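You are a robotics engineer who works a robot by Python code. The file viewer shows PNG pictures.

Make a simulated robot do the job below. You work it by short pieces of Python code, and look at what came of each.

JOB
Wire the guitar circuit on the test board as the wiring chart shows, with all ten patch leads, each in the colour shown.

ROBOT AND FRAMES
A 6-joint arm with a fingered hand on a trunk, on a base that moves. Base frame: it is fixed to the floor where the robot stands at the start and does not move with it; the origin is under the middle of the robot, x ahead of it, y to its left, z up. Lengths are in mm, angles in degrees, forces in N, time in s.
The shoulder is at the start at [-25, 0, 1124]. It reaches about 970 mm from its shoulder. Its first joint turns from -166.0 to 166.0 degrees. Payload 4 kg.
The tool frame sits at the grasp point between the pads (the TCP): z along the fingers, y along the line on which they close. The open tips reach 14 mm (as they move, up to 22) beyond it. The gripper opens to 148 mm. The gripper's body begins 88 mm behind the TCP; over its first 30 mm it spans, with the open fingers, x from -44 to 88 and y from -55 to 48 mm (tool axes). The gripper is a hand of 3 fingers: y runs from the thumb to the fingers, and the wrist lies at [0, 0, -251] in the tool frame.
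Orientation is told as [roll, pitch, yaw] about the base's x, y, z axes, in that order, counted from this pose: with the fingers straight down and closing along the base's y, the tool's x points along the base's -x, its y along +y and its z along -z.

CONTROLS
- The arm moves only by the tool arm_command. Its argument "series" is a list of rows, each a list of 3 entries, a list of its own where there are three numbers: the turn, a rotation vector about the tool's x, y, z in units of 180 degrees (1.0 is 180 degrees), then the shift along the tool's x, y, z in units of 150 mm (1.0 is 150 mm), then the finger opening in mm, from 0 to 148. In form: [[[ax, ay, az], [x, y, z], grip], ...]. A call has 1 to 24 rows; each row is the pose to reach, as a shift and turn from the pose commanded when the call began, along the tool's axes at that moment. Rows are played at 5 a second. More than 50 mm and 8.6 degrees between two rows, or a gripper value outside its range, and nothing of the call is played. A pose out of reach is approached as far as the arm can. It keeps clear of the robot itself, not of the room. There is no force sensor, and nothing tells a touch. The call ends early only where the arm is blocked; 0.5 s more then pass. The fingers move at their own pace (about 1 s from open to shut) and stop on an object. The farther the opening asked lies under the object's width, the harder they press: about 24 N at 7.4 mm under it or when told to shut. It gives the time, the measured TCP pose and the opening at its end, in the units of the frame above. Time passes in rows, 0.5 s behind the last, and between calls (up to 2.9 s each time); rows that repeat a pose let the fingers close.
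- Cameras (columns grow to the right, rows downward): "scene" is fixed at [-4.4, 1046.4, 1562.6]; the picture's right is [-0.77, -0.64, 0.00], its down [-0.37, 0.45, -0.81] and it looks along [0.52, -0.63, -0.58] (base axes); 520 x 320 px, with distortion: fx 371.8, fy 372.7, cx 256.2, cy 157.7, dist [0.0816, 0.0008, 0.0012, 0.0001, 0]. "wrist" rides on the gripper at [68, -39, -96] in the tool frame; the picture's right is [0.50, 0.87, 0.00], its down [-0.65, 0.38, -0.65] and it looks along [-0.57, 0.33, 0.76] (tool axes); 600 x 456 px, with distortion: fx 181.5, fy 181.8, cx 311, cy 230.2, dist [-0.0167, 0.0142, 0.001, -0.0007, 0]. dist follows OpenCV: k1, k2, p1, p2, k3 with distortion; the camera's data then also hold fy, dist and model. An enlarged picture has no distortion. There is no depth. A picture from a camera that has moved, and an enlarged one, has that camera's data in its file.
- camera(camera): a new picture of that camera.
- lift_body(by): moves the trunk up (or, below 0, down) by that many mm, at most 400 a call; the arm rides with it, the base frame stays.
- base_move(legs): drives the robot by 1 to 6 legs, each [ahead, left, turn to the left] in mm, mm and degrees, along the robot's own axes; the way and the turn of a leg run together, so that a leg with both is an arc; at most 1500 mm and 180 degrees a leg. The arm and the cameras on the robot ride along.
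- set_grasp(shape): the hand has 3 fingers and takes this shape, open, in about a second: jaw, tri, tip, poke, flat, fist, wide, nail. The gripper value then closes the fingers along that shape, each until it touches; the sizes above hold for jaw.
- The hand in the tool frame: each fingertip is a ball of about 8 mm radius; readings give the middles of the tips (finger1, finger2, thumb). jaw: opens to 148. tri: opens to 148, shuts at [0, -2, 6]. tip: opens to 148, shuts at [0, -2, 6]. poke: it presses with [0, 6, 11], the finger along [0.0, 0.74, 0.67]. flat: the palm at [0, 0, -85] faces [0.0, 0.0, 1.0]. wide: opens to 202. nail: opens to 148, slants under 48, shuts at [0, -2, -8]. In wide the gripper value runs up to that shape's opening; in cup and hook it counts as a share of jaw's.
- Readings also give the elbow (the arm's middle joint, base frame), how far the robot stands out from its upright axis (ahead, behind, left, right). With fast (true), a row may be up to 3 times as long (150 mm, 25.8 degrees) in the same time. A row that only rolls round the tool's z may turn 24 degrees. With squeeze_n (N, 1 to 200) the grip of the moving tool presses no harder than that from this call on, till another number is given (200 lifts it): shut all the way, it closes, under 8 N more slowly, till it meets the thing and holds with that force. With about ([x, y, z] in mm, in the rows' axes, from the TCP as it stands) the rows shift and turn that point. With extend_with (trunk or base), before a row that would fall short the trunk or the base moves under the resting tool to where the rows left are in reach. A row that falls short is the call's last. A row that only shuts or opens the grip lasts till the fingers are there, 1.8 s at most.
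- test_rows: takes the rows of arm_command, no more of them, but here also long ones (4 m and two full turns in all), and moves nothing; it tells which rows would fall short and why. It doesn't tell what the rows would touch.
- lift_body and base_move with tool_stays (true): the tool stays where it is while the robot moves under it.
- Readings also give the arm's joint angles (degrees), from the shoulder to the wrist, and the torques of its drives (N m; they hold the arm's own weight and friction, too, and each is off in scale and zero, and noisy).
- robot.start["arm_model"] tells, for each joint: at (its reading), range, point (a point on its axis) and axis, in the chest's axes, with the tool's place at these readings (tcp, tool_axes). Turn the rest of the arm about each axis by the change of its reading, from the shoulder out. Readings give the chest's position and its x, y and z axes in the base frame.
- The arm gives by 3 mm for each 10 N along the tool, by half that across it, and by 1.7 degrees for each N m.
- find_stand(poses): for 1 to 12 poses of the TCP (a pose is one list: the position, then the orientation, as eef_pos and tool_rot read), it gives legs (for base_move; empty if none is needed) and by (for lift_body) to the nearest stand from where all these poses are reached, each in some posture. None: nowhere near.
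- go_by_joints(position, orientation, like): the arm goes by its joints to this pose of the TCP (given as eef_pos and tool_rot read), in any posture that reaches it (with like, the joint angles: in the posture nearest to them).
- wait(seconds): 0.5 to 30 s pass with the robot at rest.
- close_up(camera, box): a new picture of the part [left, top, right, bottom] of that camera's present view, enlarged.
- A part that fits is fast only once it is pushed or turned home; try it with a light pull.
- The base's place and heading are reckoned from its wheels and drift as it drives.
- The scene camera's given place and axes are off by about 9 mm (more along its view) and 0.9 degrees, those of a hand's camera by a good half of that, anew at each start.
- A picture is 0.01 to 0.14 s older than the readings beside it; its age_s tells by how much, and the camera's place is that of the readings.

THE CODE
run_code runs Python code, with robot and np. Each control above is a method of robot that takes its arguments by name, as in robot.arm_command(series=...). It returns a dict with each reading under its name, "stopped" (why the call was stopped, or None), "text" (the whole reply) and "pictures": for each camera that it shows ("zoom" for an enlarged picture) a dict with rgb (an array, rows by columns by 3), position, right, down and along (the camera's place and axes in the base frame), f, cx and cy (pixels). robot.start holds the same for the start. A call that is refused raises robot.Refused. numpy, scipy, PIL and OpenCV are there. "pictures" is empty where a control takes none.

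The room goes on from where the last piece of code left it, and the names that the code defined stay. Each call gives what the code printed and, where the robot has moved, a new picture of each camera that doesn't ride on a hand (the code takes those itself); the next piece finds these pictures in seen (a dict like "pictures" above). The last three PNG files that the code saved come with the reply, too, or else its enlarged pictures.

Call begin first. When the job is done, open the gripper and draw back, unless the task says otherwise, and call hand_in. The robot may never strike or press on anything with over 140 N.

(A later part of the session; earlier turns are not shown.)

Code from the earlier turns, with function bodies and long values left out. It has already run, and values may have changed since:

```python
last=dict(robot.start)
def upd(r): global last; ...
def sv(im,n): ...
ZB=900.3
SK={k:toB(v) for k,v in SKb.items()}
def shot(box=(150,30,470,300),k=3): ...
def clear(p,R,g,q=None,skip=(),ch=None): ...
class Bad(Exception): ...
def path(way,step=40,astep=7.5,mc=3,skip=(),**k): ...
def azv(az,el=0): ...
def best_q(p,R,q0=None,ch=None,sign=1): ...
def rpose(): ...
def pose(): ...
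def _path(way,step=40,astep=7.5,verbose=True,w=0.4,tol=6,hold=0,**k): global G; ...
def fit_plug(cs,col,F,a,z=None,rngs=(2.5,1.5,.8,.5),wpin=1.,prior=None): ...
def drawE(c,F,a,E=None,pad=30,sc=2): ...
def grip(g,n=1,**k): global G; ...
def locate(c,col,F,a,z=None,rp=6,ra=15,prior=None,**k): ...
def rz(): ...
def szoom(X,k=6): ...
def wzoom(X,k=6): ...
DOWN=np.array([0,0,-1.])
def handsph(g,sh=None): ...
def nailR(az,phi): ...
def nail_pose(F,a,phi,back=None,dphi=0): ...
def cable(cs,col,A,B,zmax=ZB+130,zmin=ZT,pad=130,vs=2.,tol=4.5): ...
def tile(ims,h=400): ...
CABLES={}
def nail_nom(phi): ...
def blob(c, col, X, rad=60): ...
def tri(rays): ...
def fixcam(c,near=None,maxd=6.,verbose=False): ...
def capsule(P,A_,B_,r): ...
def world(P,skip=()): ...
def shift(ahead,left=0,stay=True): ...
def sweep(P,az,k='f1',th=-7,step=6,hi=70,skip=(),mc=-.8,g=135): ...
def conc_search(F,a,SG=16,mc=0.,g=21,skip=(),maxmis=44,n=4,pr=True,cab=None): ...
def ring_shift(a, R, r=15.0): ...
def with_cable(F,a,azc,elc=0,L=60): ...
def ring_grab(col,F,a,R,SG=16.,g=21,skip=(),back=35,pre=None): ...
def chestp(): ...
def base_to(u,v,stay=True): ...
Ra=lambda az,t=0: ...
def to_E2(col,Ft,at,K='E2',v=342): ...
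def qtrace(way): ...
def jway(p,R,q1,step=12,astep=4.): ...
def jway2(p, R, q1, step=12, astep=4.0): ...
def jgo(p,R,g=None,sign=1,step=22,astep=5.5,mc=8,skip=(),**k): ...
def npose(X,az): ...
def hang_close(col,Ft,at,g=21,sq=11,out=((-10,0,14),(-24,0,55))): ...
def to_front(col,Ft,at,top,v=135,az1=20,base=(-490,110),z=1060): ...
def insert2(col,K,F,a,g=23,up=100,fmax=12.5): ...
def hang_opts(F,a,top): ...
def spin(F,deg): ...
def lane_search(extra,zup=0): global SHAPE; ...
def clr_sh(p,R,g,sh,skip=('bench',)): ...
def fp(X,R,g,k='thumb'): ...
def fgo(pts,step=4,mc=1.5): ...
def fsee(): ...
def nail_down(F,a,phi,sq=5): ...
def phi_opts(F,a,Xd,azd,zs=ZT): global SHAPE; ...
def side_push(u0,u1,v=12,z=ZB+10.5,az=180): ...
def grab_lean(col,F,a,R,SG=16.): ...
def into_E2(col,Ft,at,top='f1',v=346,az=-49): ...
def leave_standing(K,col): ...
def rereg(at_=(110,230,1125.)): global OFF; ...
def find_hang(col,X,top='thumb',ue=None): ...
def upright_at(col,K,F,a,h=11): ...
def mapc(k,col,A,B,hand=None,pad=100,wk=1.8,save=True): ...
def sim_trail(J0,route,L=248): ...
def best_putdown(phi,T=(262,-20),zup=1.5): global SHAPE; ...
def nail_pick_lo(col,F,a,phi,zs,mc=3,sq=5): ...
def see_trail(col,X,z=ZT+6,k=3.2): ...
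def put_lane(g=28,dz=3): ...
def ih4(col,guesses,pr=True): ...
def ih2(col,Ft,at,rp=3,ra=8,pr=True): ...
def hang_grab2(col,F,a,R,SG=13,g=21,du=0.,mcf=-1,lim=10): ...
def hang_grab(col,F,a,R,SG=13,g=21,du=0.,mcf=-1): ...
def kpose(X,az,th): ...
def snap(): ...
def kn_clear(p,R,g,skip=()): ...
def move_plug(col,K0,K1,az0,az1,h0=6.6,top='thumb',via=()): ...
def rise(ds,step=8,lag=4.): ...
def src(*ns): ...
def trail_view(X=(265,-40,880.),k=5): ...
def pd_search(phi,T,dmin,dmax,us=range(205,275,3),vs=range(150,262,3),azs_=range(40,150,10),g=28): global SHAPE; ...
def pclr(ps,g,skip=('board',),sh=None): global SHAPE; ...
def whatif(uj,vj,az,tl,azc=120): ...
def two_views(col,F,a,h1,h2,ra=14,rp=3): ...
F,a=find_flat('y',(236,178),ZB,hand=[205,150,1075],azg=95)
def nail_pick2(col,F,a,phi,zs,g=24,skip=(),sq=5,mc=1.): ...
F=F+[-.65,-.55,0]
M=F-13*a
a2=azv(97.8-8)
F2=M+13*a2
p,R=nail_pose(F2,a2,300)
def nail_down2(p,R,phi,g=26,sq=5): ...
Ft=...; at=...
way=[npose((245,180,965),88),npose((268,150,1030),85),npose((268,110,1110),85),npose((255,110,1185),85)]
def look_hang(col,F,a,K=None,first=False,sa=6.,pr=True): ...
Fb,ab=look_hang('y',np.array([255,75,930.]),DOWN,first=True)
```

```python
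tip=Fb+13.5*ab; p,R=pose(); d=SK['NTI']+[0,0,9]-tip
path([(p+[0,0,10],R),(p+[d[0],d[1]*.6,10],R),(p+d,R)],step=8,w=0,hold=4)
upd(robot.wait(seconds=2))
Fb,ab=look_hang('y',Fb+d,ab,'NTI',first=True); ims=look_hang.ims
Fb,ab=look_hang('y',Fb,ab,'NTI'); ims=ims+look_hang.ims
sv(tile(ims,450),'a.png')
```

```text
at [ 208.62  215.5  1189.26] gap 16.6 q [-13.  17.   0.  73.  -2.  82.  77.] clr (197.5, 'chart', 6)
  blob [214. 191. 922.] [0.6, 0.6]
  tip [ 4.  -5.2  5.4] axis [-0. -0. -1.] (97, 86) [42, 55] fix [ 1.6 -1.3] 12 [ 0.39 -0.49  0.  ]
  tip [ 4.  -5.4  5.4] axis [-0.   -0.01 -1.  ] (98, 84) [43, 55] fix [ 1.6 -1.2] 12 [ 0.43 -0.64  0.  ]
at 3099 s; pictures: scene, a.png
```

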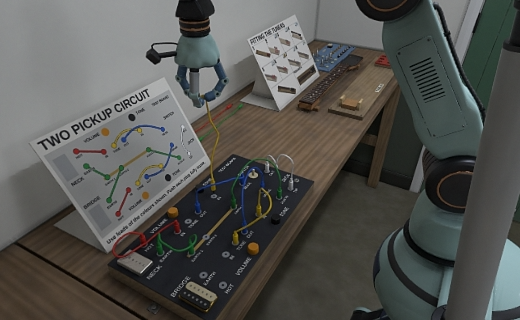

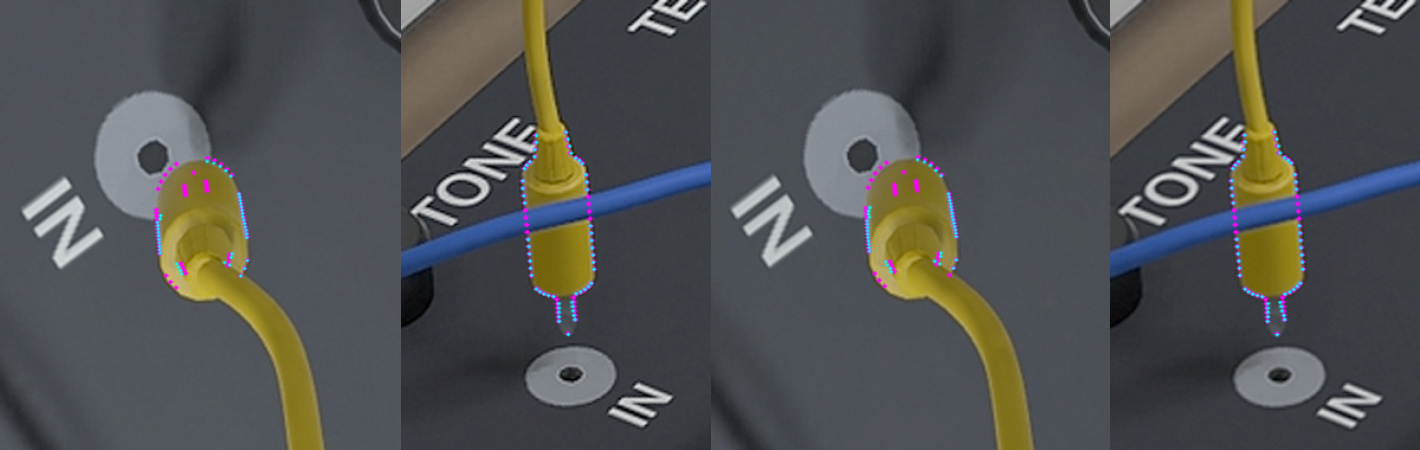

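```python
def centre_hang(col,F,a,K,h=3.,n=5,tol=.5):
    for i in range(n):
        e=F+13.5*a-SK[K]
        if i and np.hypot(*e[:2])<tol and abs(e[2]-h)<1.2: break
        p,R=pose(); d=np.array([0,0,h])-e
        path([(p+d,R)],step=2,w=0,hold=3,verbose=False); upd(robot.wait(seconds=1.5))
        F,a=look_hang(col,F+d,a,K)
    sv(tile(look_hang.ims,450),'a.png'); return F,a
Fb,ab=centre_hang('y',Fb,ab,'NTI')
```

```text
tip [1.3 2.  3.9] axis [-0.   -0.01 -1.  ] (102, 82) [49, 53] fix [ 0.9 -0.9] 12 [ 0.4 -0.5  0. ]
  tip [-0.1  0.8  1.5] axis [-0.01 -0.02 -1.  ] (100, 81) [49, 51] fix [-0.2 -0.4] 12 [ 0.39 -0.5   0.  ]
  tip [ 2.4 -0.3  3.7] axis [-0.   -0.01 -1.  ] (104, 96) [49, 55] fix [ 1.3 -0.3] 12 [ 0.4 -0.5  0. ]
  tip [ 0.5 -0.6  0.3] axis [-0.   -0.02 -1.  ] (101, 82) [49, 52] fix [-0.7 -1.1] 12 [ 0.39 -0.5   0.  ]
  tip [-1.   0.1  2.6] axis [-0.01 -0.01 -1.  ] (102, 90) [49, 53] fix [-0.1 -0.7] 12 [ 0.38 -0.49  0.  ]
at 3113 s; pictures: scene, a.png
```

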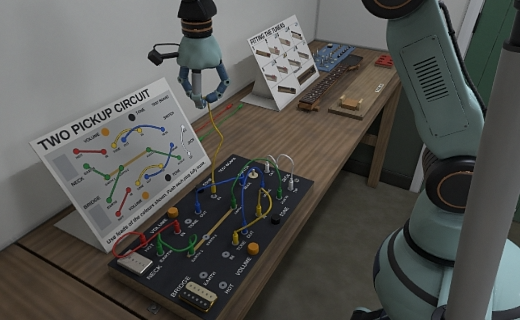

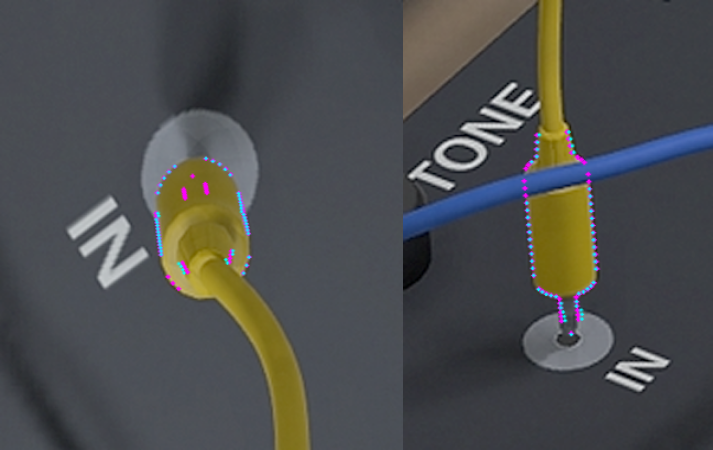

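```python
ims=[]
for dz in (3,3,3,3):
    p,R=pose(); path([(p+[0,0,-dz],R)],step=1.5,w=0,hold=1,verbose=False)
    Fb,ab=look_hang('y',Fb+[0,0,-dz*.7],ab,'NTI',sa=10); ims.append(look_hang.ims[1])
sv(tile(ims+[look_hang.ims[0]],400),'a.png')
```

```text
tip [ 3.5 -1.3  0.2] axis [-0.05 -0.03 -1.  ] (59, 51) [6, 53] fix [-0.1 -0.2] 12 [ 0.43 -0.63  0.  ]
  tip [10.5 -9.1 -2.7] axis [ 0.09 -0.08 -0.99] (89, 62) [37, 52] fix [ 1.1 -0.4] 12 [ 0.43 -0.65  0.  ]
  tip [ 8.7 -6.9 -0.1] axis [ 0.02  0.01 -1.  ] (95, 91) [41, 54] fix [1.2 0. ] 11 [ 0.4  -0.61  0.  ]
  tip [ 8.6 -7.  -0.6] axis [-0.03  0.04 -1.  ] (98, 93) [40, 58] fix [ 0.8 -0.8] 11 [ 0.36 -0.49  0.  ]
at 3123 s; pictures: scene, a.png
```

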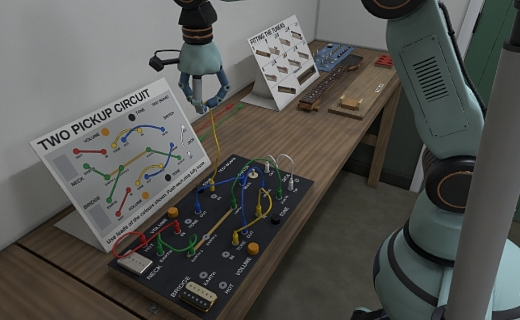

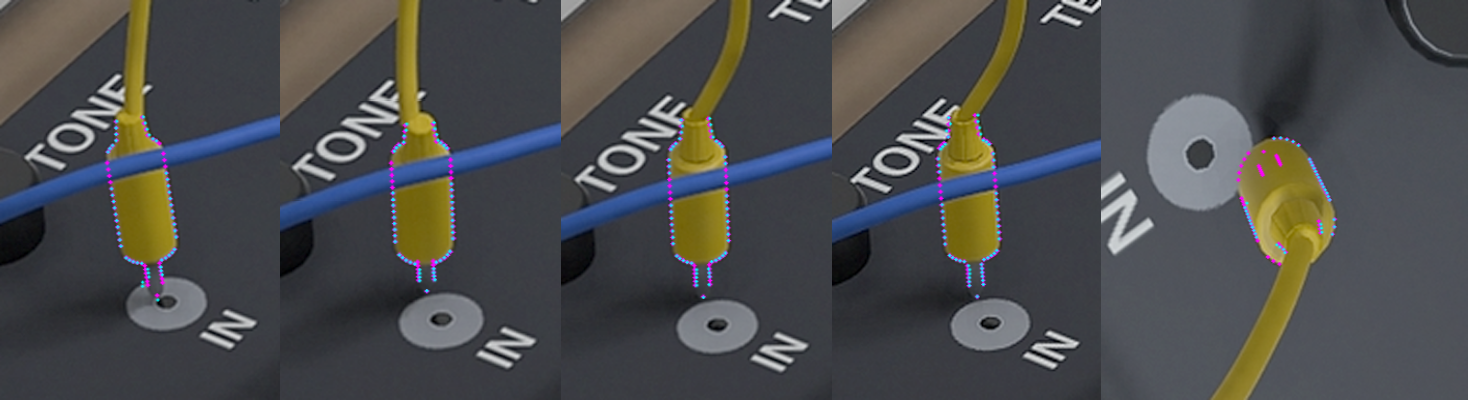

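```python
p,R=pose(); path([(p+[0,0,14],R)],step=2,w=0,hold=2,verbose=False)
Fb=SK['NTI']+[0,0,18.]; ab=DOWN
Fb,ab=look_hang('y',Fb,ab,'NTI',first=True)
def quick(col,F,a):
    # plug position in the wrist picture only (height and axis kept)
    c=wzoom(F-13*a,6); o,d,w=blob(c,col,F-13*a,14); z=(F-13*a)[2]; return (o+d*(z-o[2])/d[2])[:2]
for i in range(14):
    r=upd(robot.wait(seconds=.5)); print(last['t'],(quick('y',Fb,ab)-SK['NTI'][:2]).round(1),(rpose()[0]-pose()[0]).round(1))
sv(tile(look_hang.ims,400),'a.png')
```

```text
blob [215. 189. 920.] [0.2, 0.2]
  tip [ 4.5 -7.4  2.1] axis [ 0. -0. -1.] (98, 84) [43, 55] fix [ 0.7 -1.4] 12 [ 0.4 -0.6  0. ]
3125.9 [ 2.6 -1.2] [ 0.  -0.3 -1.5]
3126.4 [ 3.1 -1.4] [ 0.  -0.3 -1.5]
3126.9 [ 3.2 -1.1] [ 0.  -0.3 -1.5]
3127.4 [ 2.2 -3.5] [ 0.  -0.3 -1.5]
3127.9 [ 2.2 -3.9] [ 0.  -0.3 -1.5]
3128.4 [ 2.2 -3.4] [ 0.  -0.3 -1.5]
3128.9 [ 2.2 -3.6] [ 0.  -0.3 -1.5]
3129.4 [ 3.2 -1.1] [ 0.  -0.3 -1.5]
3129.9 [ 2.8 -1.4] [ 0.  -0.3 -1.4]
3130.5 [ 2.1 -3.6] [ 0.  -0.3 -1.5]
3131.0 [ 2.2 -3.5] [ 0.  -0.3 -1.5]
3131.5 [ 2.3 -3.4] [ 0.  -0.3 -1.5]
3132.0 [ 2.3 -3.4] [ 0.  -0.3 -1.5]
3132.5 [ 2.2 -3.7] [ 0.  -0.3 -1.5]
at 3132 s; pictures: scene, a.png
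```

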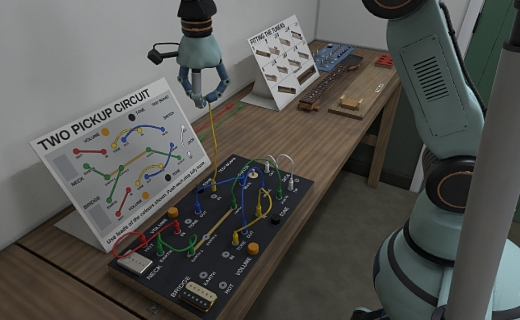

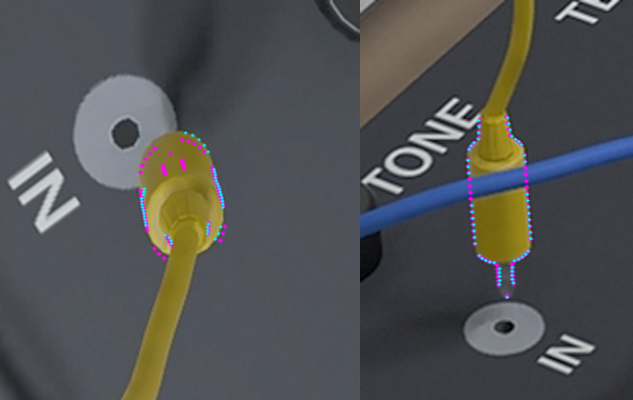

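```python
def drop_steps(col,F,a,K,hs,gain=.8,wt=.5):
    ims=[]
    for h in hs:
        e=F+13.5*a-SK[K]; p,R=pose(); d=np.r_[-e[:2]*gain,h-e[2]]; d[2]=np.clip(d[2],-2.5,2.5)
        path([(p+d,R)],step=1.5,w=0,hold=2,verbose=False); upd(robot.wait(seconds=wt))
        print('  moved',d.round(1),'lag',(rpose()[0]-pose()[0]).round(1),end='')
        F,a=look_hang(col,F+d,a,K); ims.append(look_hang.ims[1])
    sv(tile(ims+[look_hang.ims[0]],400),'a.png'); return F,a
Fb,ab=drop_steps('y',Fb,ab,'NTI',(2.5,2,1.5,1.2))
```

```text
moved [-3.6  5.9  0.4] lag [ 0.7 -0.3 -0.6]  tip [ 1.8 -4.9  4.4] axis [-0.01 -0.   -1.  ] (99, 94) [44, 55] fix [ 2.5 -1.4] 10 [ 0.4  -0.61  0.  ]
  moved [-1.4  3.9 -2.4] lag [1.3 0.5 0.9]  tip [ 1.8 -5.   4.4] axis [-0.   -0.01 -1.  ] (101, 89) [46, 55] fix [-0.9 -0.1] 12 [ 0.4  -0.51  0.  ]
  moved [-1.5  4.  -2.5] lag [ 0.4 -0.7 -0.2]  tip [ 1.9 -5.   4.4] axis [-0. -0. -1.] (101, 87) [46, 55] fix [-0.7 -1.1] 12 [ 0.39 -0.5   0.  ]
  moved [-1.5  4.  -2.5] lag [1.9 0.  0.8]  tip [ 1.9 -5.1  4.3] axis [-0.   -0.01 -1.  ] (104, 94) [49, 55] fix [ 0.4 -0.8] 12 [ 0.39 -0.51  0.  ]
at 3140 s; pictures: scene, a.png
```

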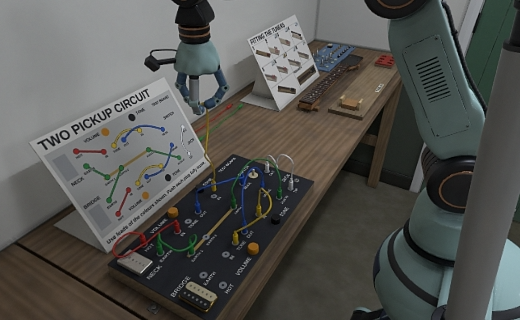

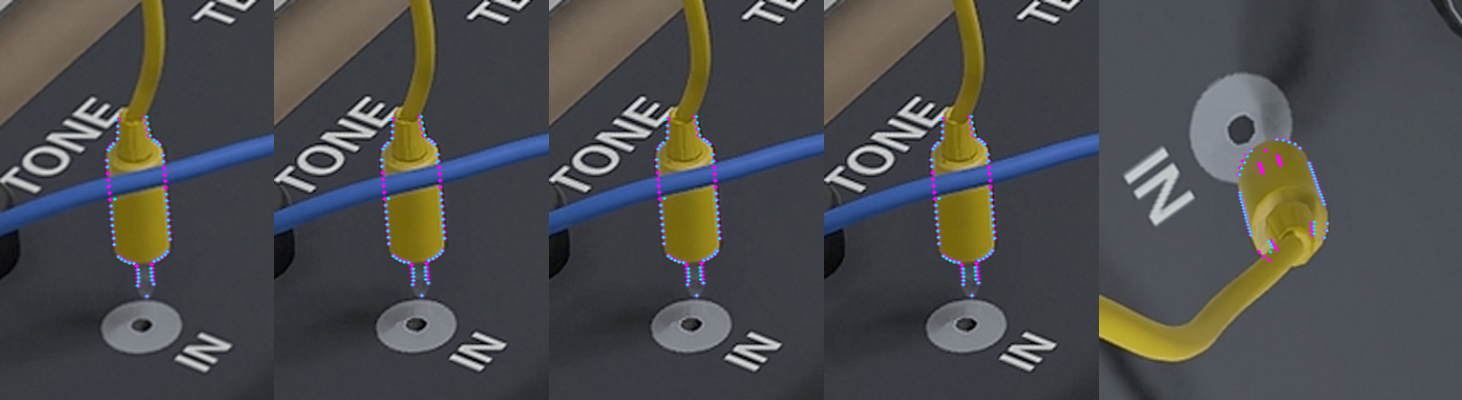

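```python
p,R=pose(); ims=[]
for d in ([0,0,4],[0,0,8],[0,0,12],[0,0,8],[0,0,4]):
    path([(p+d,R)],step=4,w=0,hold=1,verbose=False)
    print(d,(rpose()[0]-p).round(1),end=''); Fb,ab=look_hang('y',Fb,ab,'NTI',first=True); ims.append(look_hang.ims[1])
sv(tile(ims+[look_hang.ims[0]],400),'a.png')
```

```text
[0, 0, 4] [ 0.1 -1.   3.9]  blob [209. 201. 914.] [1.3, 1.3]
  tip [  0.7   4.4 -13.4] axis [ 0.02 -0.02 -1.  ] (68, 46) [16, 52] fix [ 0.2 -0.9] 12 [ 0.44 -0.58  0.  ]
[0, 0, 8] [0.6 0.6 8.8]  blob [202. 212. 931.] [1.6, 1.6]
  tip [-7.8 12.2  5.2] axis [-0.01 -0.01 -1.  ] (100, 85) [49, 51] fix [-0.3 -1.3] 12 [ 0.4  -0.57  0.  ]
[0, 0, 12] [ 0.9  0.3 11.6]  blob [202. 210. 935.] [1.5, 1.5]
  tip [-7.5 11.2 13.2] axis [-0.    0.01 -1.  ] (98, 68) [48, 50] fix [-1.4 -1.4] 13 [ 0.27 -0.47  0.  ]
[0, 0, 8] [ 1.3 -0.8  7.8]  blob [203. 209. 929.] [1.1, 1.1]
  tip [-6.9  8.5  4.9] axis [-0.   -0.04 -1.  ] (102, 67) [48, 54] fix [ 0.3 -1.9] 13 [ 0.39 -0.49  0.  ]
[0, 0, 4] [ 1.1 -0.3  4.7]  blob [203. 209. 925.] [1.2, 1.2]
  tip [-7.   9.5  1.4] axis [-0.   -0.02 -1.  ] (104, 78) [49, 55] fix [ 0.3 -1. ] 13 [ 0.43 -0.52  0.  ]
at 3148 s; pictures: scene, a.png
```

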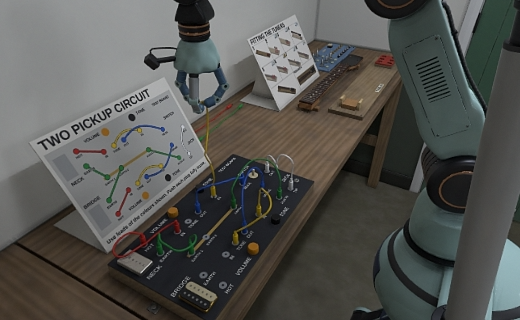

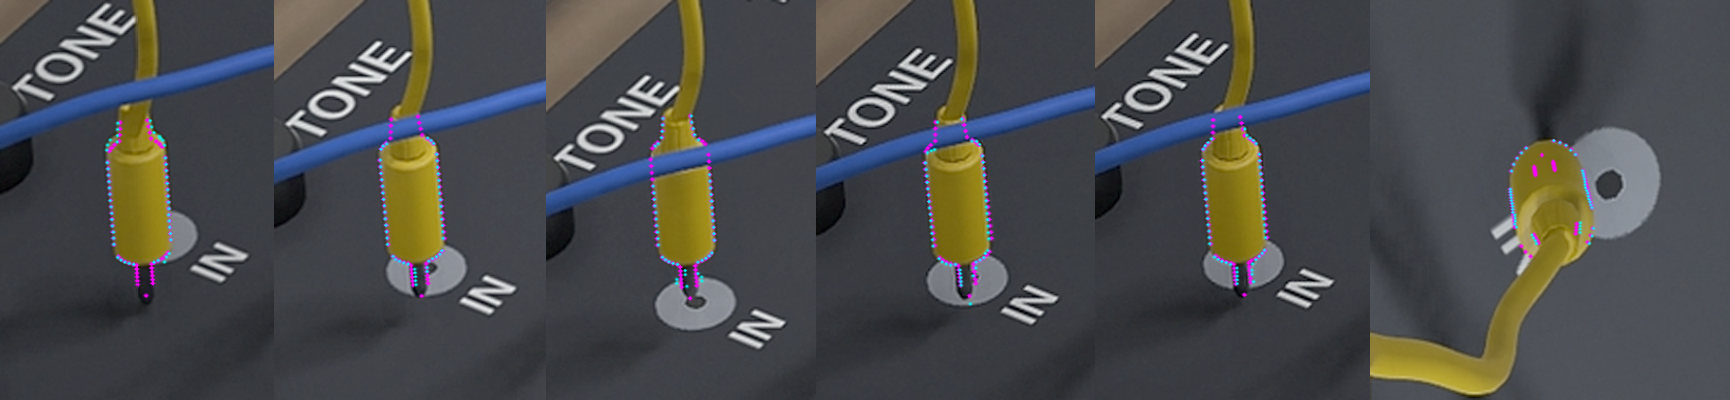

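```python
def hop(d,up=5.,wt=1.5):
    p,R=pose(); d=np.array(d,float)
    path([(p+[d[0]*.5,d[1]*.5,max(d[2],0)+up],R),(p+[d[0],d[1],max(d[2],0)+up],R),(p+d,R)],step=4,w=0,hold=1,verbose=False); upd(robot.wait(seconds=wt))
def drop_in(col,F,a,K,tries=3,h=4.,tol=.9,deep=7.):
    ims=[]
    for t in range(tries):
        for i in range(5):
            e=F+13.5*a-SK[K]
            if (i or t==0) and np.hypot(*e[:2])<tol+.1*i and 1.5<e[2]<h+2.5: break
            d=np.r_[-e[:2]*(1 if np.hypot(*e[:2])>2.5 else .7),h-e[2]]; hop(d); F,a=look_hang(col,F+d,a,K,first=np.linalg.norm(d)>6)
        e=F+13.5*a-SK[K]; p,R=pose(); p0=p.copy()
        path([(p+[0,0,-e[2]-deep],R)],step=3,w=0,hold=2,verbose=False); upd(robot.wait(seconds=.5))
        print(' lowered:',end=''); F,a=look_hang(col,F-[0,0,e[2]+2],a,K,first=True,sa=12); ims+=look_hang.ims; e=F+13.5*a-SK[K]
        if e[2]<-1.6 and np.hypot(*e[:2])<1.8: print(' IN'); break
        if t<tries-1:
            path([(p0+[0,0,5],R),(p0,R)],step=4,w=0,hold=1,verbose=False); upd(robot.wait(seconds=1.5)); F,a=look_hang(col,SK[K]+[0,0,13.5+h],DOWN,K,first=True)
    sv(tile(ims,380),'a.png'); return F,a
Fb,ab=drop_in('y',Fb,ab,'NTI',tries=2)
```

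```text
blob [210. 199. 925.] [1.1, 1.1]
  tip [0.1 0.5 4.1] axis [-0.01 -0.01 -1.  ] (105, 94) [50, 55] fix [ 1.3 -0.5] 12 [ 0.39 -0.58  0.  ]
 lowered:  blob [194. 217. 943.] [0.4, 0.4]
  tip [-13.5  15.5  19.8] axis [ 0.01 -0.11 -0.99] (71, 34) [21, 50] fix [ 0.3 -0.7] 12 [ 0.42 -0.63  0.  ]
  blob [206. 199. 923.] [2.5, 2.5]
  tip [-4.  -0.5 -2.6] axis [-0.  0. -1.] (95, 63) [42, 53] fix [ 0.2 -0.7] 12 [ 0.39 -0.6   0.  ]
  blob [208. 205. 930.] [1.0, 1.0]
  tip [-1.8  6.  11. ] axis [ 0.   -0.02 -1.  ] (93, 78) [42, 51] fix [-0.8 -0.7] 13 [ 0.4  -0.61  0.  ]
  blob [210. 197. 924.] [0.8, 0.8]
  tip [ 0.4 -1.8  2.7] axis [ 0.01 -0.02 -1.  ] (97, 70) [42, 55] fix [-0.  -0.8] 12 [ 0.39 -0.59  0.  ]
  tip [-0.7  2.   5.8] axis [-0.01 -0.01 -1.  ] (98, 81) [43, 55] fix [0.9 0. ] 12 [ 0.39 -0.59  0.  ]
  tip [ 0.3 -1.2  3.7] axis [-0.   -0.01 -1.  ] (97, 88) [42, 55] fix [ 0.8 -0.6] 12 [ 0.29 -0.52  0.  ]
 lowered:  blob [210. 199. 921.] [1.1, 1.1]
  tip [-0.2 -0.7 -1.5] axis [ 0.02 -0.03 -1.  ] (96, 69) [45, 51] fix [ 0.2 -0.7] 12 [ 0.39 -0.51  0.  ]
at 3176 s; pictures: scene, a.png
```

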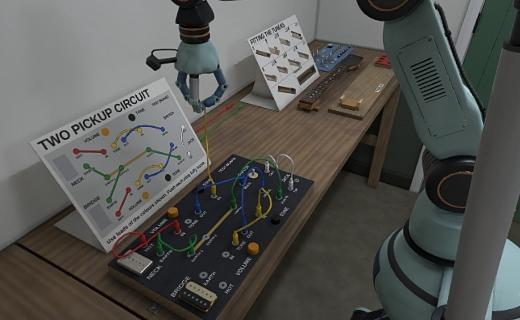

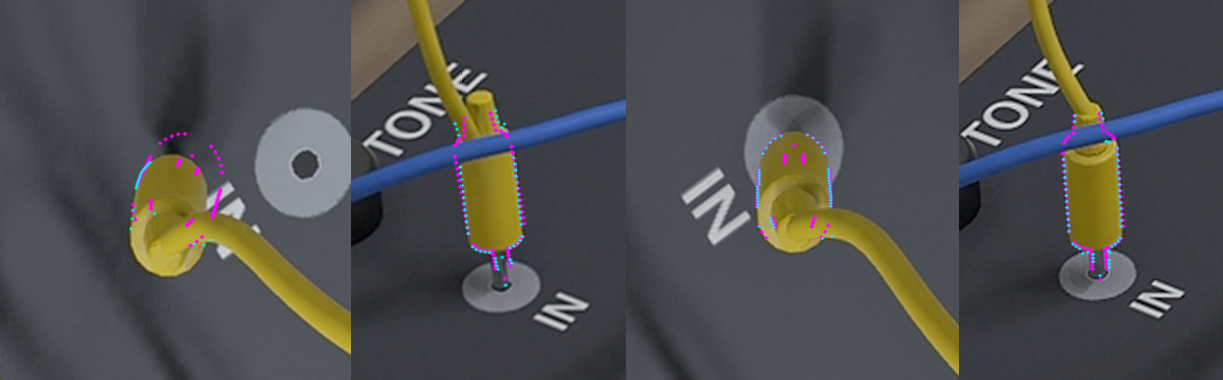

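```python
p,R=pose(); ims=[]
for way in ([[4,0,0],[0,4,0],[-4,0,0],[0,-4,0],[0,0,0]],[[4,0,-3],[0,4,-3],[-4,0,-3],[0,-4,-3],[0,0,-3]]):
    path([(p+d,R) for d in way],step=4,w=0,hold=1,verbose=False)
    Fb,ab=look_hang('y',Fb,ab,'NTI',sa=12); ims+=look_hang.ims
sv(tile(ims,400),'a.png')
```

```text
tip [-0.1 -0.5 -1.6] axis [ 0.07  0.06 -1.  ] (95, 81) [47, 48] fix [-0.6  0.7] 12 [ 0.43 -0.65  0.  ]
  tip [-0.2 -0.4 -1.7] axis [ 0.1   0.11 -0.99] (102, 85) [47, 55] fix [ 0.1 -0.5] 12 [ 0.4  -0.49  0.  ]
at 3180 s; pictures: scene, a.png
```

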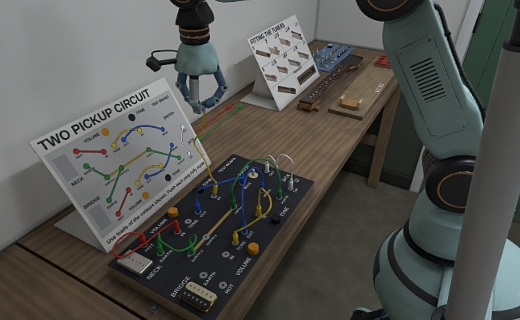

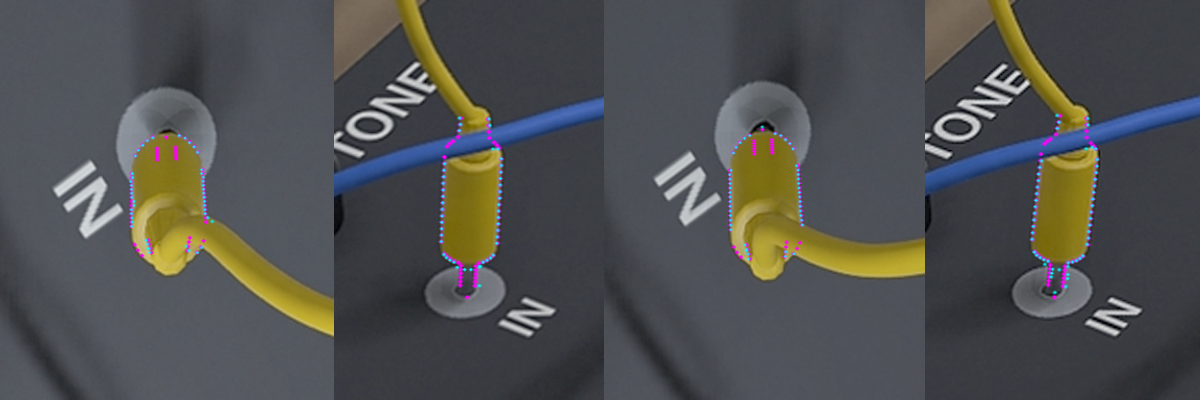

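```python
p,R=pose(); ims=[]
for d in ([8,8,1],[14,14,1],[20,20,1]):
    path([(p+d,R)],step=4,w=0,hold=2,verbose=False)
    Fb,ab=look_hang('y',Fb,ab,'NTI',sa=12); ims+=look_hang.ims
    if ab[0]+ab[1]<0: break
sv(tile(ims,380),'a.png')
```

```text
tip [ 0.2 -0.7 -1.7] axis [-0.06 -0.02 -1.  ] (91, 74) [42, 49] fix [-0.9 -2.2] 12 [ 0.4  -0.48  0.  ]
at 3181 s; pictures: scene, a.png
```

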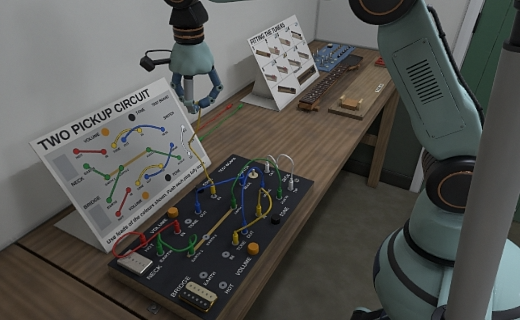

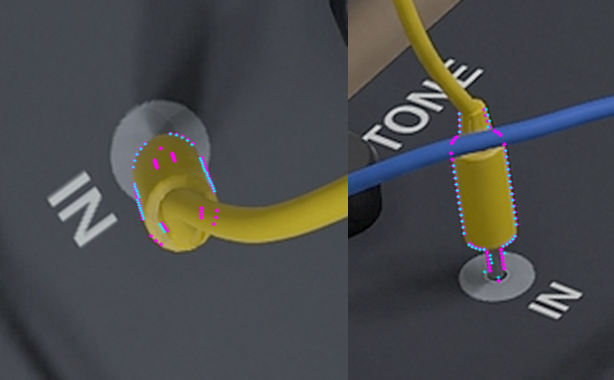

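```python
ims=[]
for i in range(5):
    p,R=pose(); d=np.r_[ab[:2]*48,-1.]
    path([(p+d+[0,0,3],R),(p+d,R)],step=4,w=0,hold=2,verbose=False)
    Fb,ab=look_hang('y',Fb,ab,'NTI',sa=12); ims.append(look_hang.ims[1])
    if (Fb+13.5*ab)[2]<ZB-3: break
sv(tile(ims,380),'a.png')
```

```text
tip [ 0.2 -0.7 -1.8] axis [-0.05 -0.01 -1.  ] (91, 69) [42, 49] fix [0.5 0.5] 12 [ 0.38 -0.5   0.  ]
  tip [-0.1 -0.6 -1.6] axis [-0.02  0.01 -1.  ] (93, 77) [43, 50] fix [ 1.2 -1. ] 12 [ 0.38 -0.5   0.  ]
  tip [-0.  -0.5 -1.6] axis [-0.02  0.02 -1.  ] (88, 68) [38, 50] fix [0.9 0.1] 12 [ 0.39 -0.5   0.  ]
  tip [-0.1 -0.6 -1.7] axis [-0.02  0.03 -1.  ] (89, 62) [40, 49] fix [ 0.5 -1.8] 12 [ 0.38 -0.49  0.  ]
  tip [-5.5  6.4  1.9] axis [-0.18  0.25 -0.95] (77, 41) [26, 51] fix [-0.5 -1.2] 12 [ 0.38 -0.49  0.  ]
at 3187 s; pictures: scene, a.png
```

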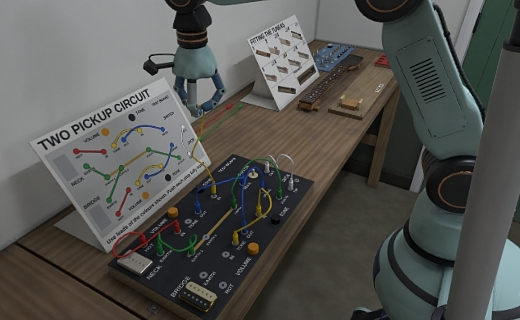

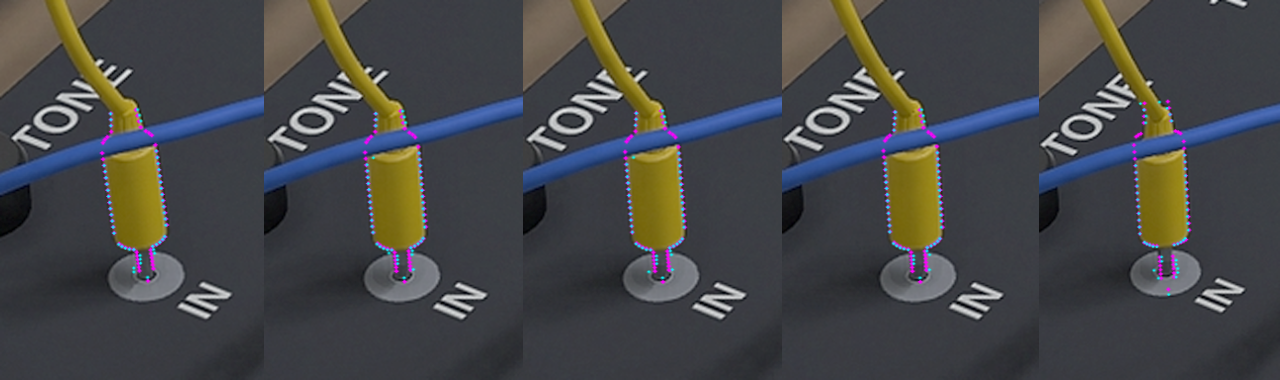

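```python
p,R=pose(); path([(p+[0,0,45],R)],step=5,w=0,hold=2); upd(robot.wait(seconds=1.5))
Fb,ab=look_hang('y',SK['NTI']+[5,10,40],DOWN,'NTI',first=True)
print(pose()[0].round(1),(Fb+13.5*ab-pose()[0]).round(1),*rz())
print({k:v for k,v in last.items() if k not in ('text','pictures')})
sv(tile([szoom(np.array([60,480,890.]),3)['rgb'],szoom(np.array([215,215,1050.]),1.8)['rgb']],450),'a.png')
```

```text
at [ 205.21  230.66 1217.55] gap 14.9 q [-15.  17.   0.  68.  -2.  87.  79.] clr (186.0, 'cB1', 20)
  blob [213. 194. 953.] [2.2, 2.2]
  tip [ 1.2  3.7 31.4] axis [-0.1   0.12 -0.99] (90, 54) [37, 53] fix [-0.4 -0.3] 13 [ 0.5  -0.68  0.  ]
[ 205.2  230.7 1217.5] [   5.5  -29.4 -285.9] r [15.2 13.2 14.1] z [-8.9 -8.6 -9.6] 14.9 3190.6
{'stopped': None, 't': 3190.6, 'eef_pos': [576.9, 554.8, 1218.0], 'tool_rot': [0.1, 0.2, -144.8], 'finger_gap': 14.9, 'shape': 'nail', 'fingertips': [[12.8, 8.2, -8.9], [-11.5, 6.5, -8.6], [0.2, -14.1, -9.6]], 'joint angles': [-15.2, 17.3, 0.0, 68.1, -2.1, 87.1, 79.1], 'joint torques': [-0.22, -18.01, 0.02, -8.49, -0.03, 0.06, 0.0], 'elbow': [259.4, 416.2, 1446.6], 'trunk travel left (down, up)': [-273.0, 44.0], 'robot x, y, heading': [103.3, 352.5, 8.9], 'stands out': [567.0, 279.0, 345.0, 260.0], 'chest position': [50.6, 342.7, 1127.1], 'chest axes': [[0.979, 0.1535, -0.1343], [-0.1549, 0.9879, 0.0], [0.1327, 0.0208, 0.9909]]}
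at 3191 s; pictures: scene, a.png
```

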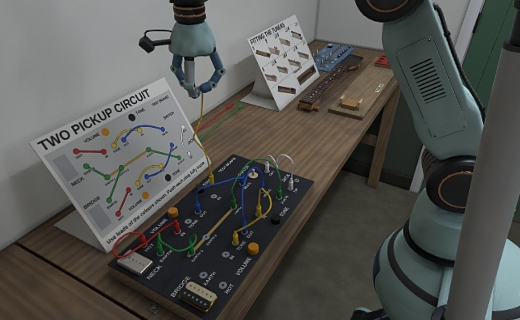

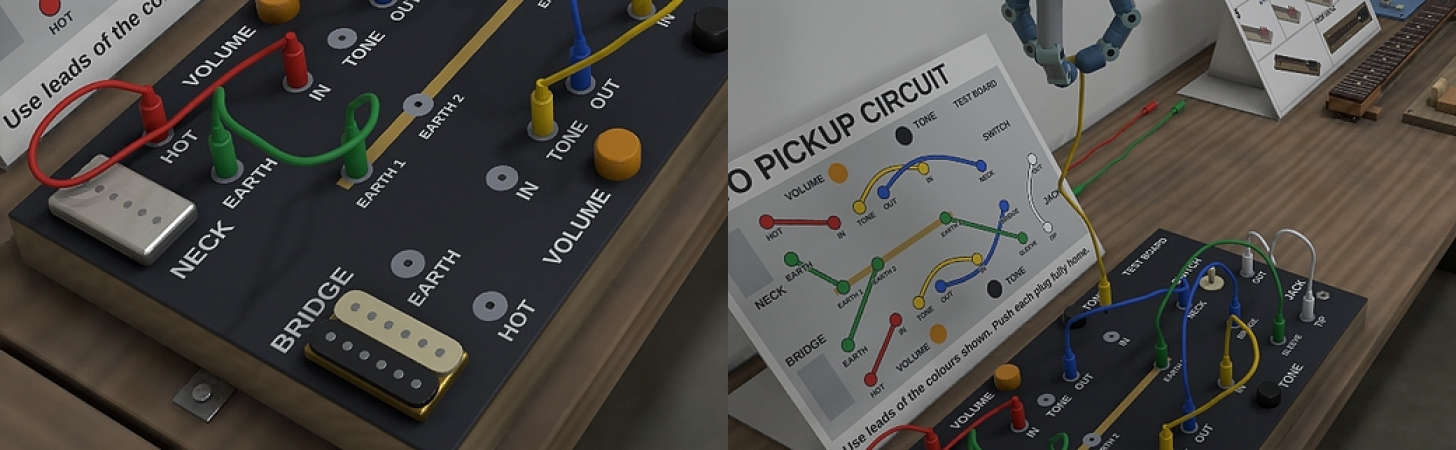

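```python
i0=shot((255,168,365,252),4)['rgb']
base_to(-352,190); print(*rz())
i1=shot((255,168,365,252),4)['rgb']
sv(tile([i0,i1,szoom(np.array([215,215,1050.]),1.8)['rgb']],380),'a.png')
```

```text
base None [86.1, 429.6, 9.1] chest [-351.  190. 1126.] tcp [ 207.  230. 1218.]
r [15.2 13.2 14.1] z [-8.9 -8.6 -9.6] 14.9 3192.9
at 3193 s; pictures: scene, a.png
```

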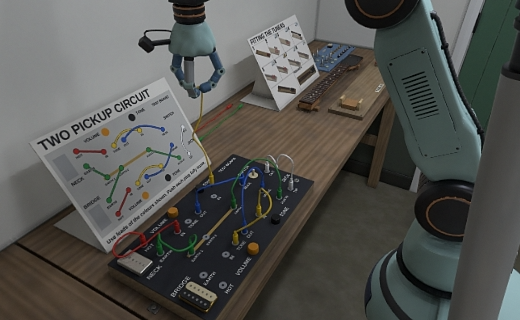

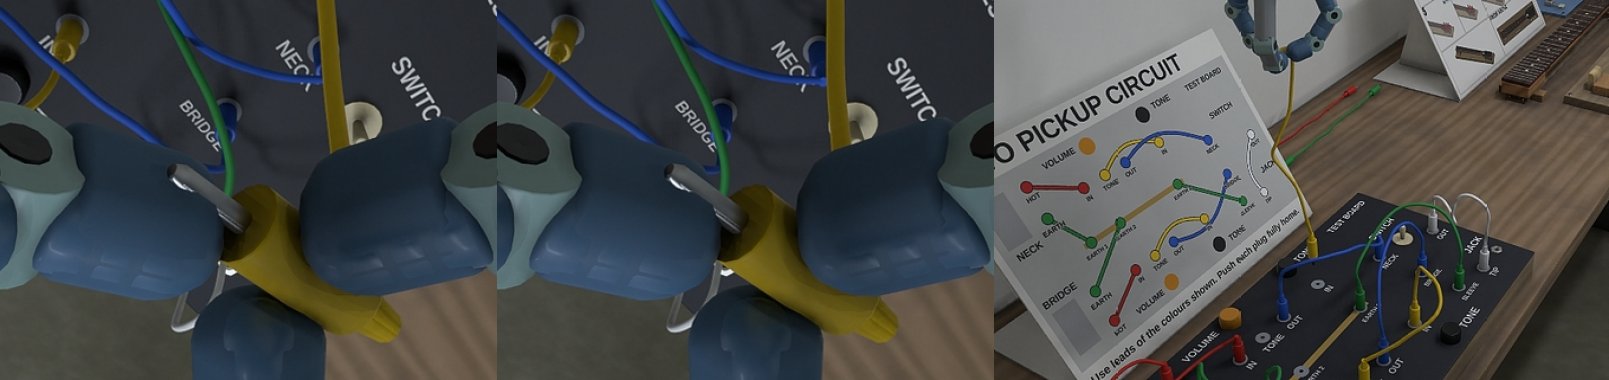

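```python
def pd_search2(phi,T,dmin,dmax,us,vs,azs_,g=28):
    out=[]; Ft_=nail_nom(phi)[0]; S=handsph(g,'nail')
    for az in azs_:
        Rd=nailR(az,phi); PP=[]; keep=[]
        for u in us:
            for v in vs:
                J=np.array([u,v,909.5]); X=J+36*azv(az); d=np.hypot(J[0]-T[0],J[1]-T[1])
                if not dmin<=d<=dmax: continue
                keep.append((X,J,d)); PP.append(X-Rd@Ft_+S[:,:3]@Rd.T)
        if not keep: continue
        D=world(np.vstack(PP),('board',)); D.pop('board',None)
        cl=(np.min(list(D.values()),0).reshape(len(keep),len(S))-S[:,3]).min(1); i=cl.argmax(); X,J,d=keep[i]
        q=best_q(X-Rd@Ft_,Rd); print(az,round(cl[i],1),X.round(),J[:2],round(d),None if q is None else q[6].round())
pd_search2(300,(85,517),183,197,range(95,170,4),range(300,360,4),range(-150,70,15))
```

```text
-150 13.3 [116. 314. 910.] [147. 332.] 195 -41.0
-135 19.4 [114. 303. 910.] [139. 328.] 197 -57.0
-120 18.2 [113. 305. 910.] [131. 336.] 187 -71.0
-105 10.7 [138. 309. 910.] [147. 344.] 184 -86.0
-90 8.4 [147. 308. 910.] [147. 344.] 184 -101.0
-75 7.2 [148. 305. 910.] [139. 340.] 185 -116.0
-60 5.0 [185. 309. 910.] [167. 340.] 195 -133.0
-45 10.2 [184. 315. 910.] [159. 340.] 192 -147.0
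-30 4.9 [154. 306. 910.] [123. 324.] 197 -162.0
-15 5.9 [146. 323. 910.] [111. 332.] 187 None
0 19.7 [143. 332. 910.] [107. 332.] 186 None
15 22.0 [158. 333. 910.] [123. 324.] 197 156.0
30 15.8 [166. 346. 910.] [135. 328.] 196 141.0
45 9.7 [172. 357. 910.] [147. 332.] 195 127.0
60 4.0 [169. 363. 910.] [151. 332.] 196 112.0
at 3193 s; pictures: none, as the robot has not moved
```

```python
def jpose(J,az): return npose(np.array(J,float)+36*azv(az),az)
p,R=pose(); J0=p+R@(Ft-36*at); print('joint',J0.round(),'tip rel',(Fb+13.5*ab-J0).round())
zj=J0[2]-2
way=[jpose((236,228,zj),80),jpose((238,275,zj),70),jpose((215,306,zj),60),jpose((140,327,zj),45),jpose((72,372,zj),35),jpose((52,430,zj+3),30),jpose((66,485,zj+3),25),jpose((86,524,zj),25)]
qtrace(way)
path(way,step=12,astep=4,w=.3,hold=2); print(*rz())
upd(robot.wait(seconds=1))
Fb,ab=look_hang('y',np.array([88,522,945.]),DOWN,first=True)
sv(tile(look_hang.ims+[szoom(np.array([90,500,1040.]),1.4)['rgb']],420),'a.png')
```

```text
joint [ 210.  208. 1223.] tip rel [   1.   -7. -291.]
  n 35 min q5 81.0 maxstep [2. 2. 0. 3. 0. 1. 5.] err 0.2 end [-44.  21.   0.  65.  -5.  88. 168.]
at [ 103.72  537.4  1215.39] gap 14.8 q [-44.  21.   0.  66.  -5.  88. 168.] clr (211.1, 'wall', 35)
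r [15.2 13.2 14.1] z [-8.9 -8.6 -9.6] 14.8 3201.6
  blob [ 79. 524. 968.] [5.2, 5.2]
  tip [ 71.5 522.8 946.5] axis [-0.16  0.08 -0.98] (64, 34) [22, 42] fix [-1.5 -1.7] 7 [ 0.14 -0.39  0.  ]
at 3206 s; pictures: scene, a.png
```

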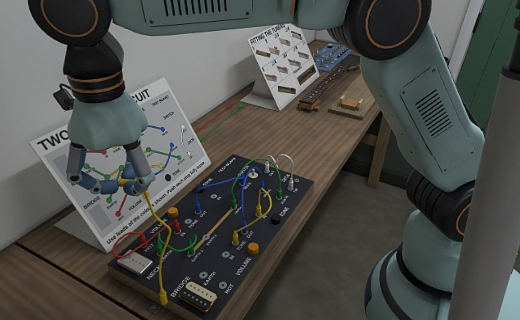

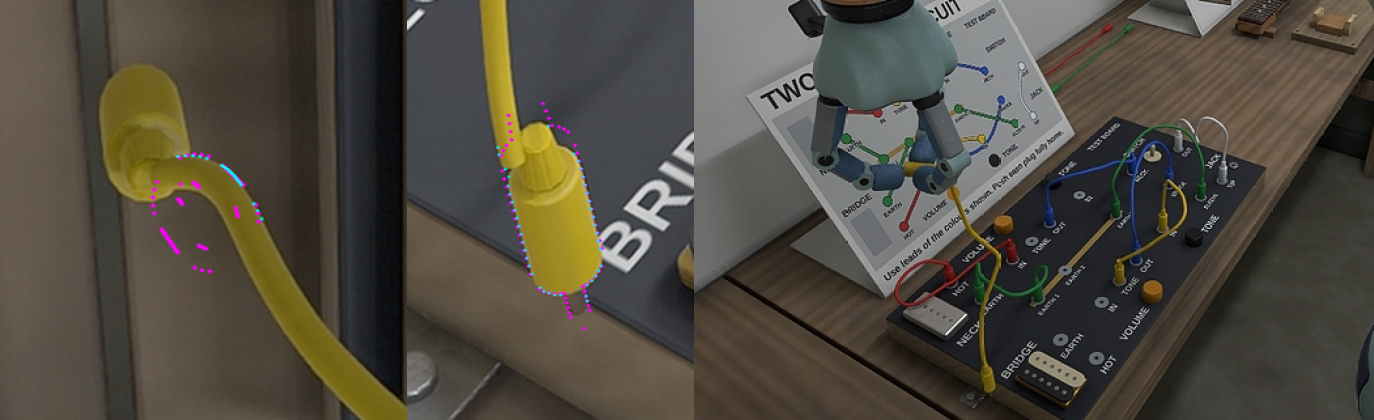

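```python
ims=[]
for ws in ([jpose((86,522,1160),38)],[jpose((80,495,1135),38),jpose((66,455,1100),35)],[jpose((55,415,1062),30)]):
    path(ws,step=8,astep=4,w=0,hold=2,verbose=False); ims.append(szoom(np.array([70,470,940.]),2.4)['rgb'])
print(*rz()); ims.append(wzoom(np.array([70,480,910.]),1.8)['rgb'])
sv(tile(ims[:2],400),'a.png'); sv(tile(ims[2:],450),'b.png')
```

```text
r [15.2 13.2 14.1] z [-8.9 -8.6 -9.6] 14.9 3213.5
at 3214 s; pictures: scene, a.png, b.png
```

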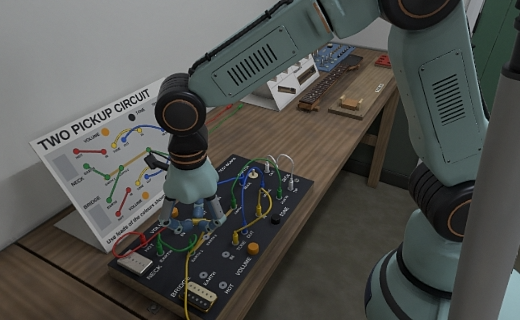

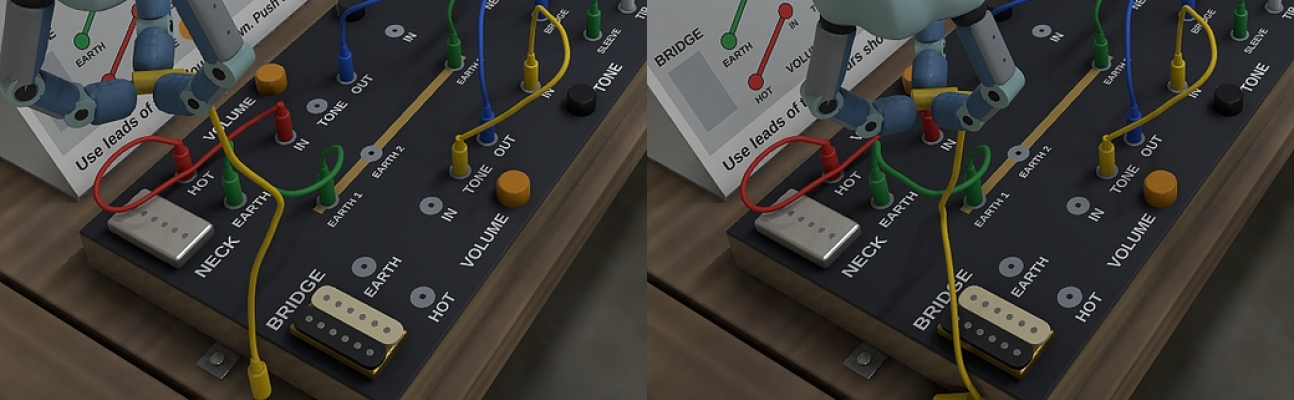

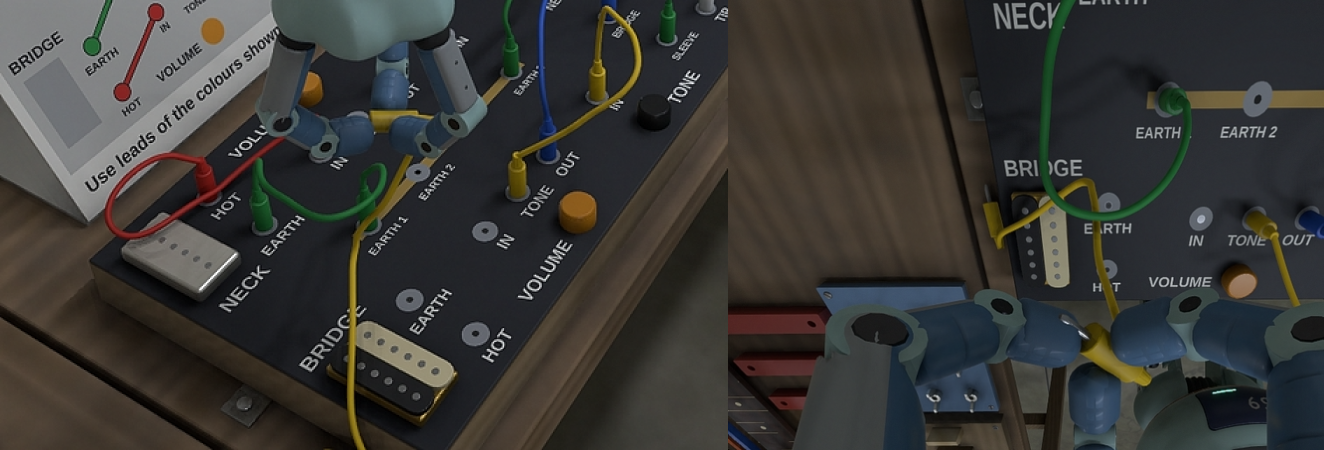

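```python
p,R=pose(); JA=p+R@(Ft-36*at)
X=np.array([65,470,940.]); s_=fixcam(szoom(X,3.2),X); c_=fixcam(wzoom(X,2.4),X)
o,d,w=blob(c_,'y',np.array([60,520,868.]),40); M=o+d*(868-o[2])/d[2]; print('B',M.round(),'JA',JA.round())
try:
    C=cable([s_,c_],'y',np.array([45,510,900.]),JA,zmax=1070,pad=80); print(len(C)*5,C[::3].round().astype(int).tolist())
    print('dist to G1',np.linalg.norm(C[:,None]-CABLES['G1'][None],axis=2).min().round())
except Exception as e: print(e)
sv(tile([s_['rgb'],c_['rgb']],500),'a.png')
```

```text
B [ 58. 512. 868.] JA [  55.  415. 1062.]
230 [[48, 506, 898], [59, 499, 902], [66, 490, 911], [72, 480, 921], [79, 469, 928], [87, 459, 935], [95, 447, 939], [103, 437, 947], [103, 429, 959], [96, 427, 972], [88, 427, 985], [81, 425, 997], [75, 423, 1011], [70, 420, 1025], [64, 426, 1035], [57, 429, 1047]]
dist to G1 9.0
at 3214 s; pictures: a.png
```

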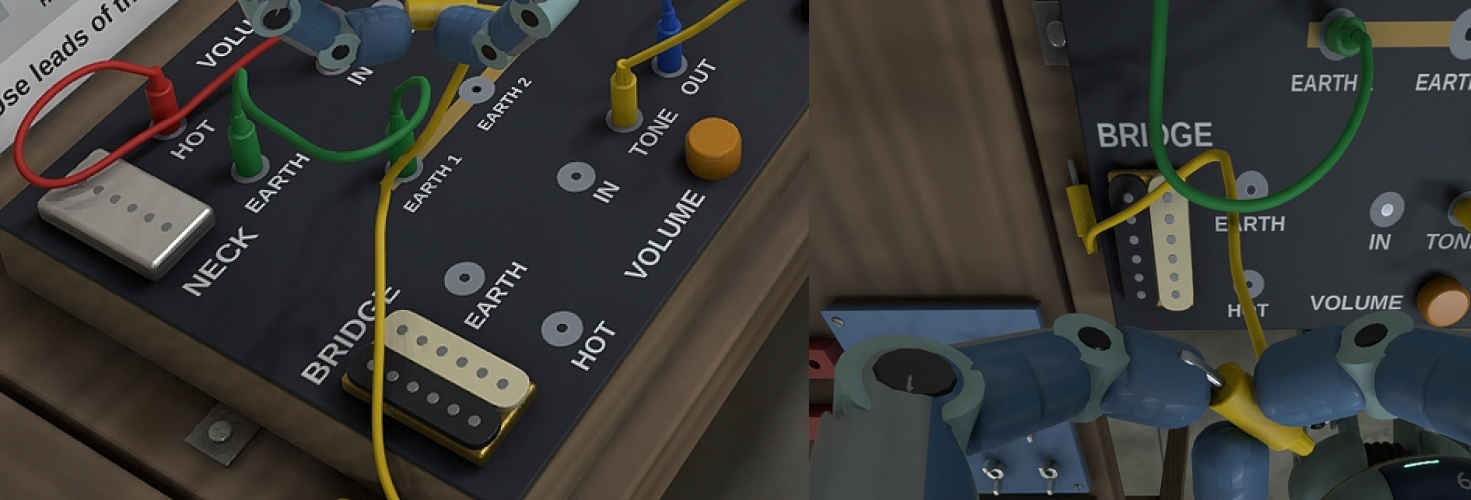

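```python
def pd_search3(phi,T,AP,dmin,dmax,us,vs,azs_,g=26):
    Ft_=nail_nom(phi)[0]; S=handsph(g,'nail')
    for az in azs_:
        Rd=nailR(az,phi); best=None
        for u in us:
            for v in vs:
                J=np.array([u,v,908.]); X=J+36*azv(az); d=np.hypot(J[0]-T[0],J[1]-T[1])
                if not dmin<=d<=dmax or X[0]<18: continue
                P=X-Rd@Ft_+S[:,:3]@Rd.T; D=world(P,('board',)); D.pop('board',None); cl=(np.min(list(D.values()),0)-S[:,3]).min()
                w=np.array(AP)-J; w/=np.linalg.norm(w); cw=(capsule(P,J,J+60*w,2)-S[:,3]).min()
                sc=min(cl,cw+6)
                if best is None or sc>best[0]: best=(sc,round(cl,1),round(cw,1),X.round(),J[:2],round(d))
        if best: q=best_q(best[3]-Rd@Ft_,Rd); print(az,best[1:],None if q is None else q[6].round())
pd_search3(300,(42,515),(120,423,906),165,195,range(25,90,5),range(325,360,5),range(60,300,20))
```

```text
60 (np.float64(13.7), np.float64(5.2), array([ 83., 371., 908.]), array([ 65., 340.]), 177) 119.0
80 (np.float64(5.9), np.float64(1.1), array([ 91., 380., 908.]), array([ 85., 345.]), 175) 99.0
100 (np.float64(9.7), np.float64(0.7), array([ 19., 385., 908.]), array([ 25., 350.]), 166) 86.0
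120 (np.float64(3.0), np.float64(-0.5), array([ 47., 356., 908.]), array([ 65., 325.]), 191) 58.0
140 (np.float64(3.6), np.float64(5.5), array([ 27., 353., 908.]), array([ 55., 330.]), 185) 39.0
160 (np.float64(9.4), np.float64(5.5), array([ 51., 367., 908.]), array([ 85., 355.]), 166) 19.0
180 (np.float64(2.5), np.float64(5.5), array([ 49., 355., 908.]), array([ 85., 355.]), 166) -2.0
200 (np.float64(2.8), np.float64(5.5), array([ 51., 313., 908.]), array([ 85., 325.]), 195) -27.0
220 (np.float64(5.7), np.float64(5.5), array([ 42., 317., 908.]), array([ 70., 340.]), 177) -45.0
240 (np.float64(6.7), np.float64(5.5), array([ 37., 314., 908.]), array([ 55., 345.]), 170) -64.0
260 (np.float64(4.7), np.float64(5.5), array([ 79., 310., 908.]), array([ 85., 345.]), 175) -87.0
280 (np.float64(4.5), np.float64(3.6), array([ 81., 315., 908.]), array([ 75., 350.]), 168) -106.0
at 3214 s; pictures: none, as the robot has not moved
```

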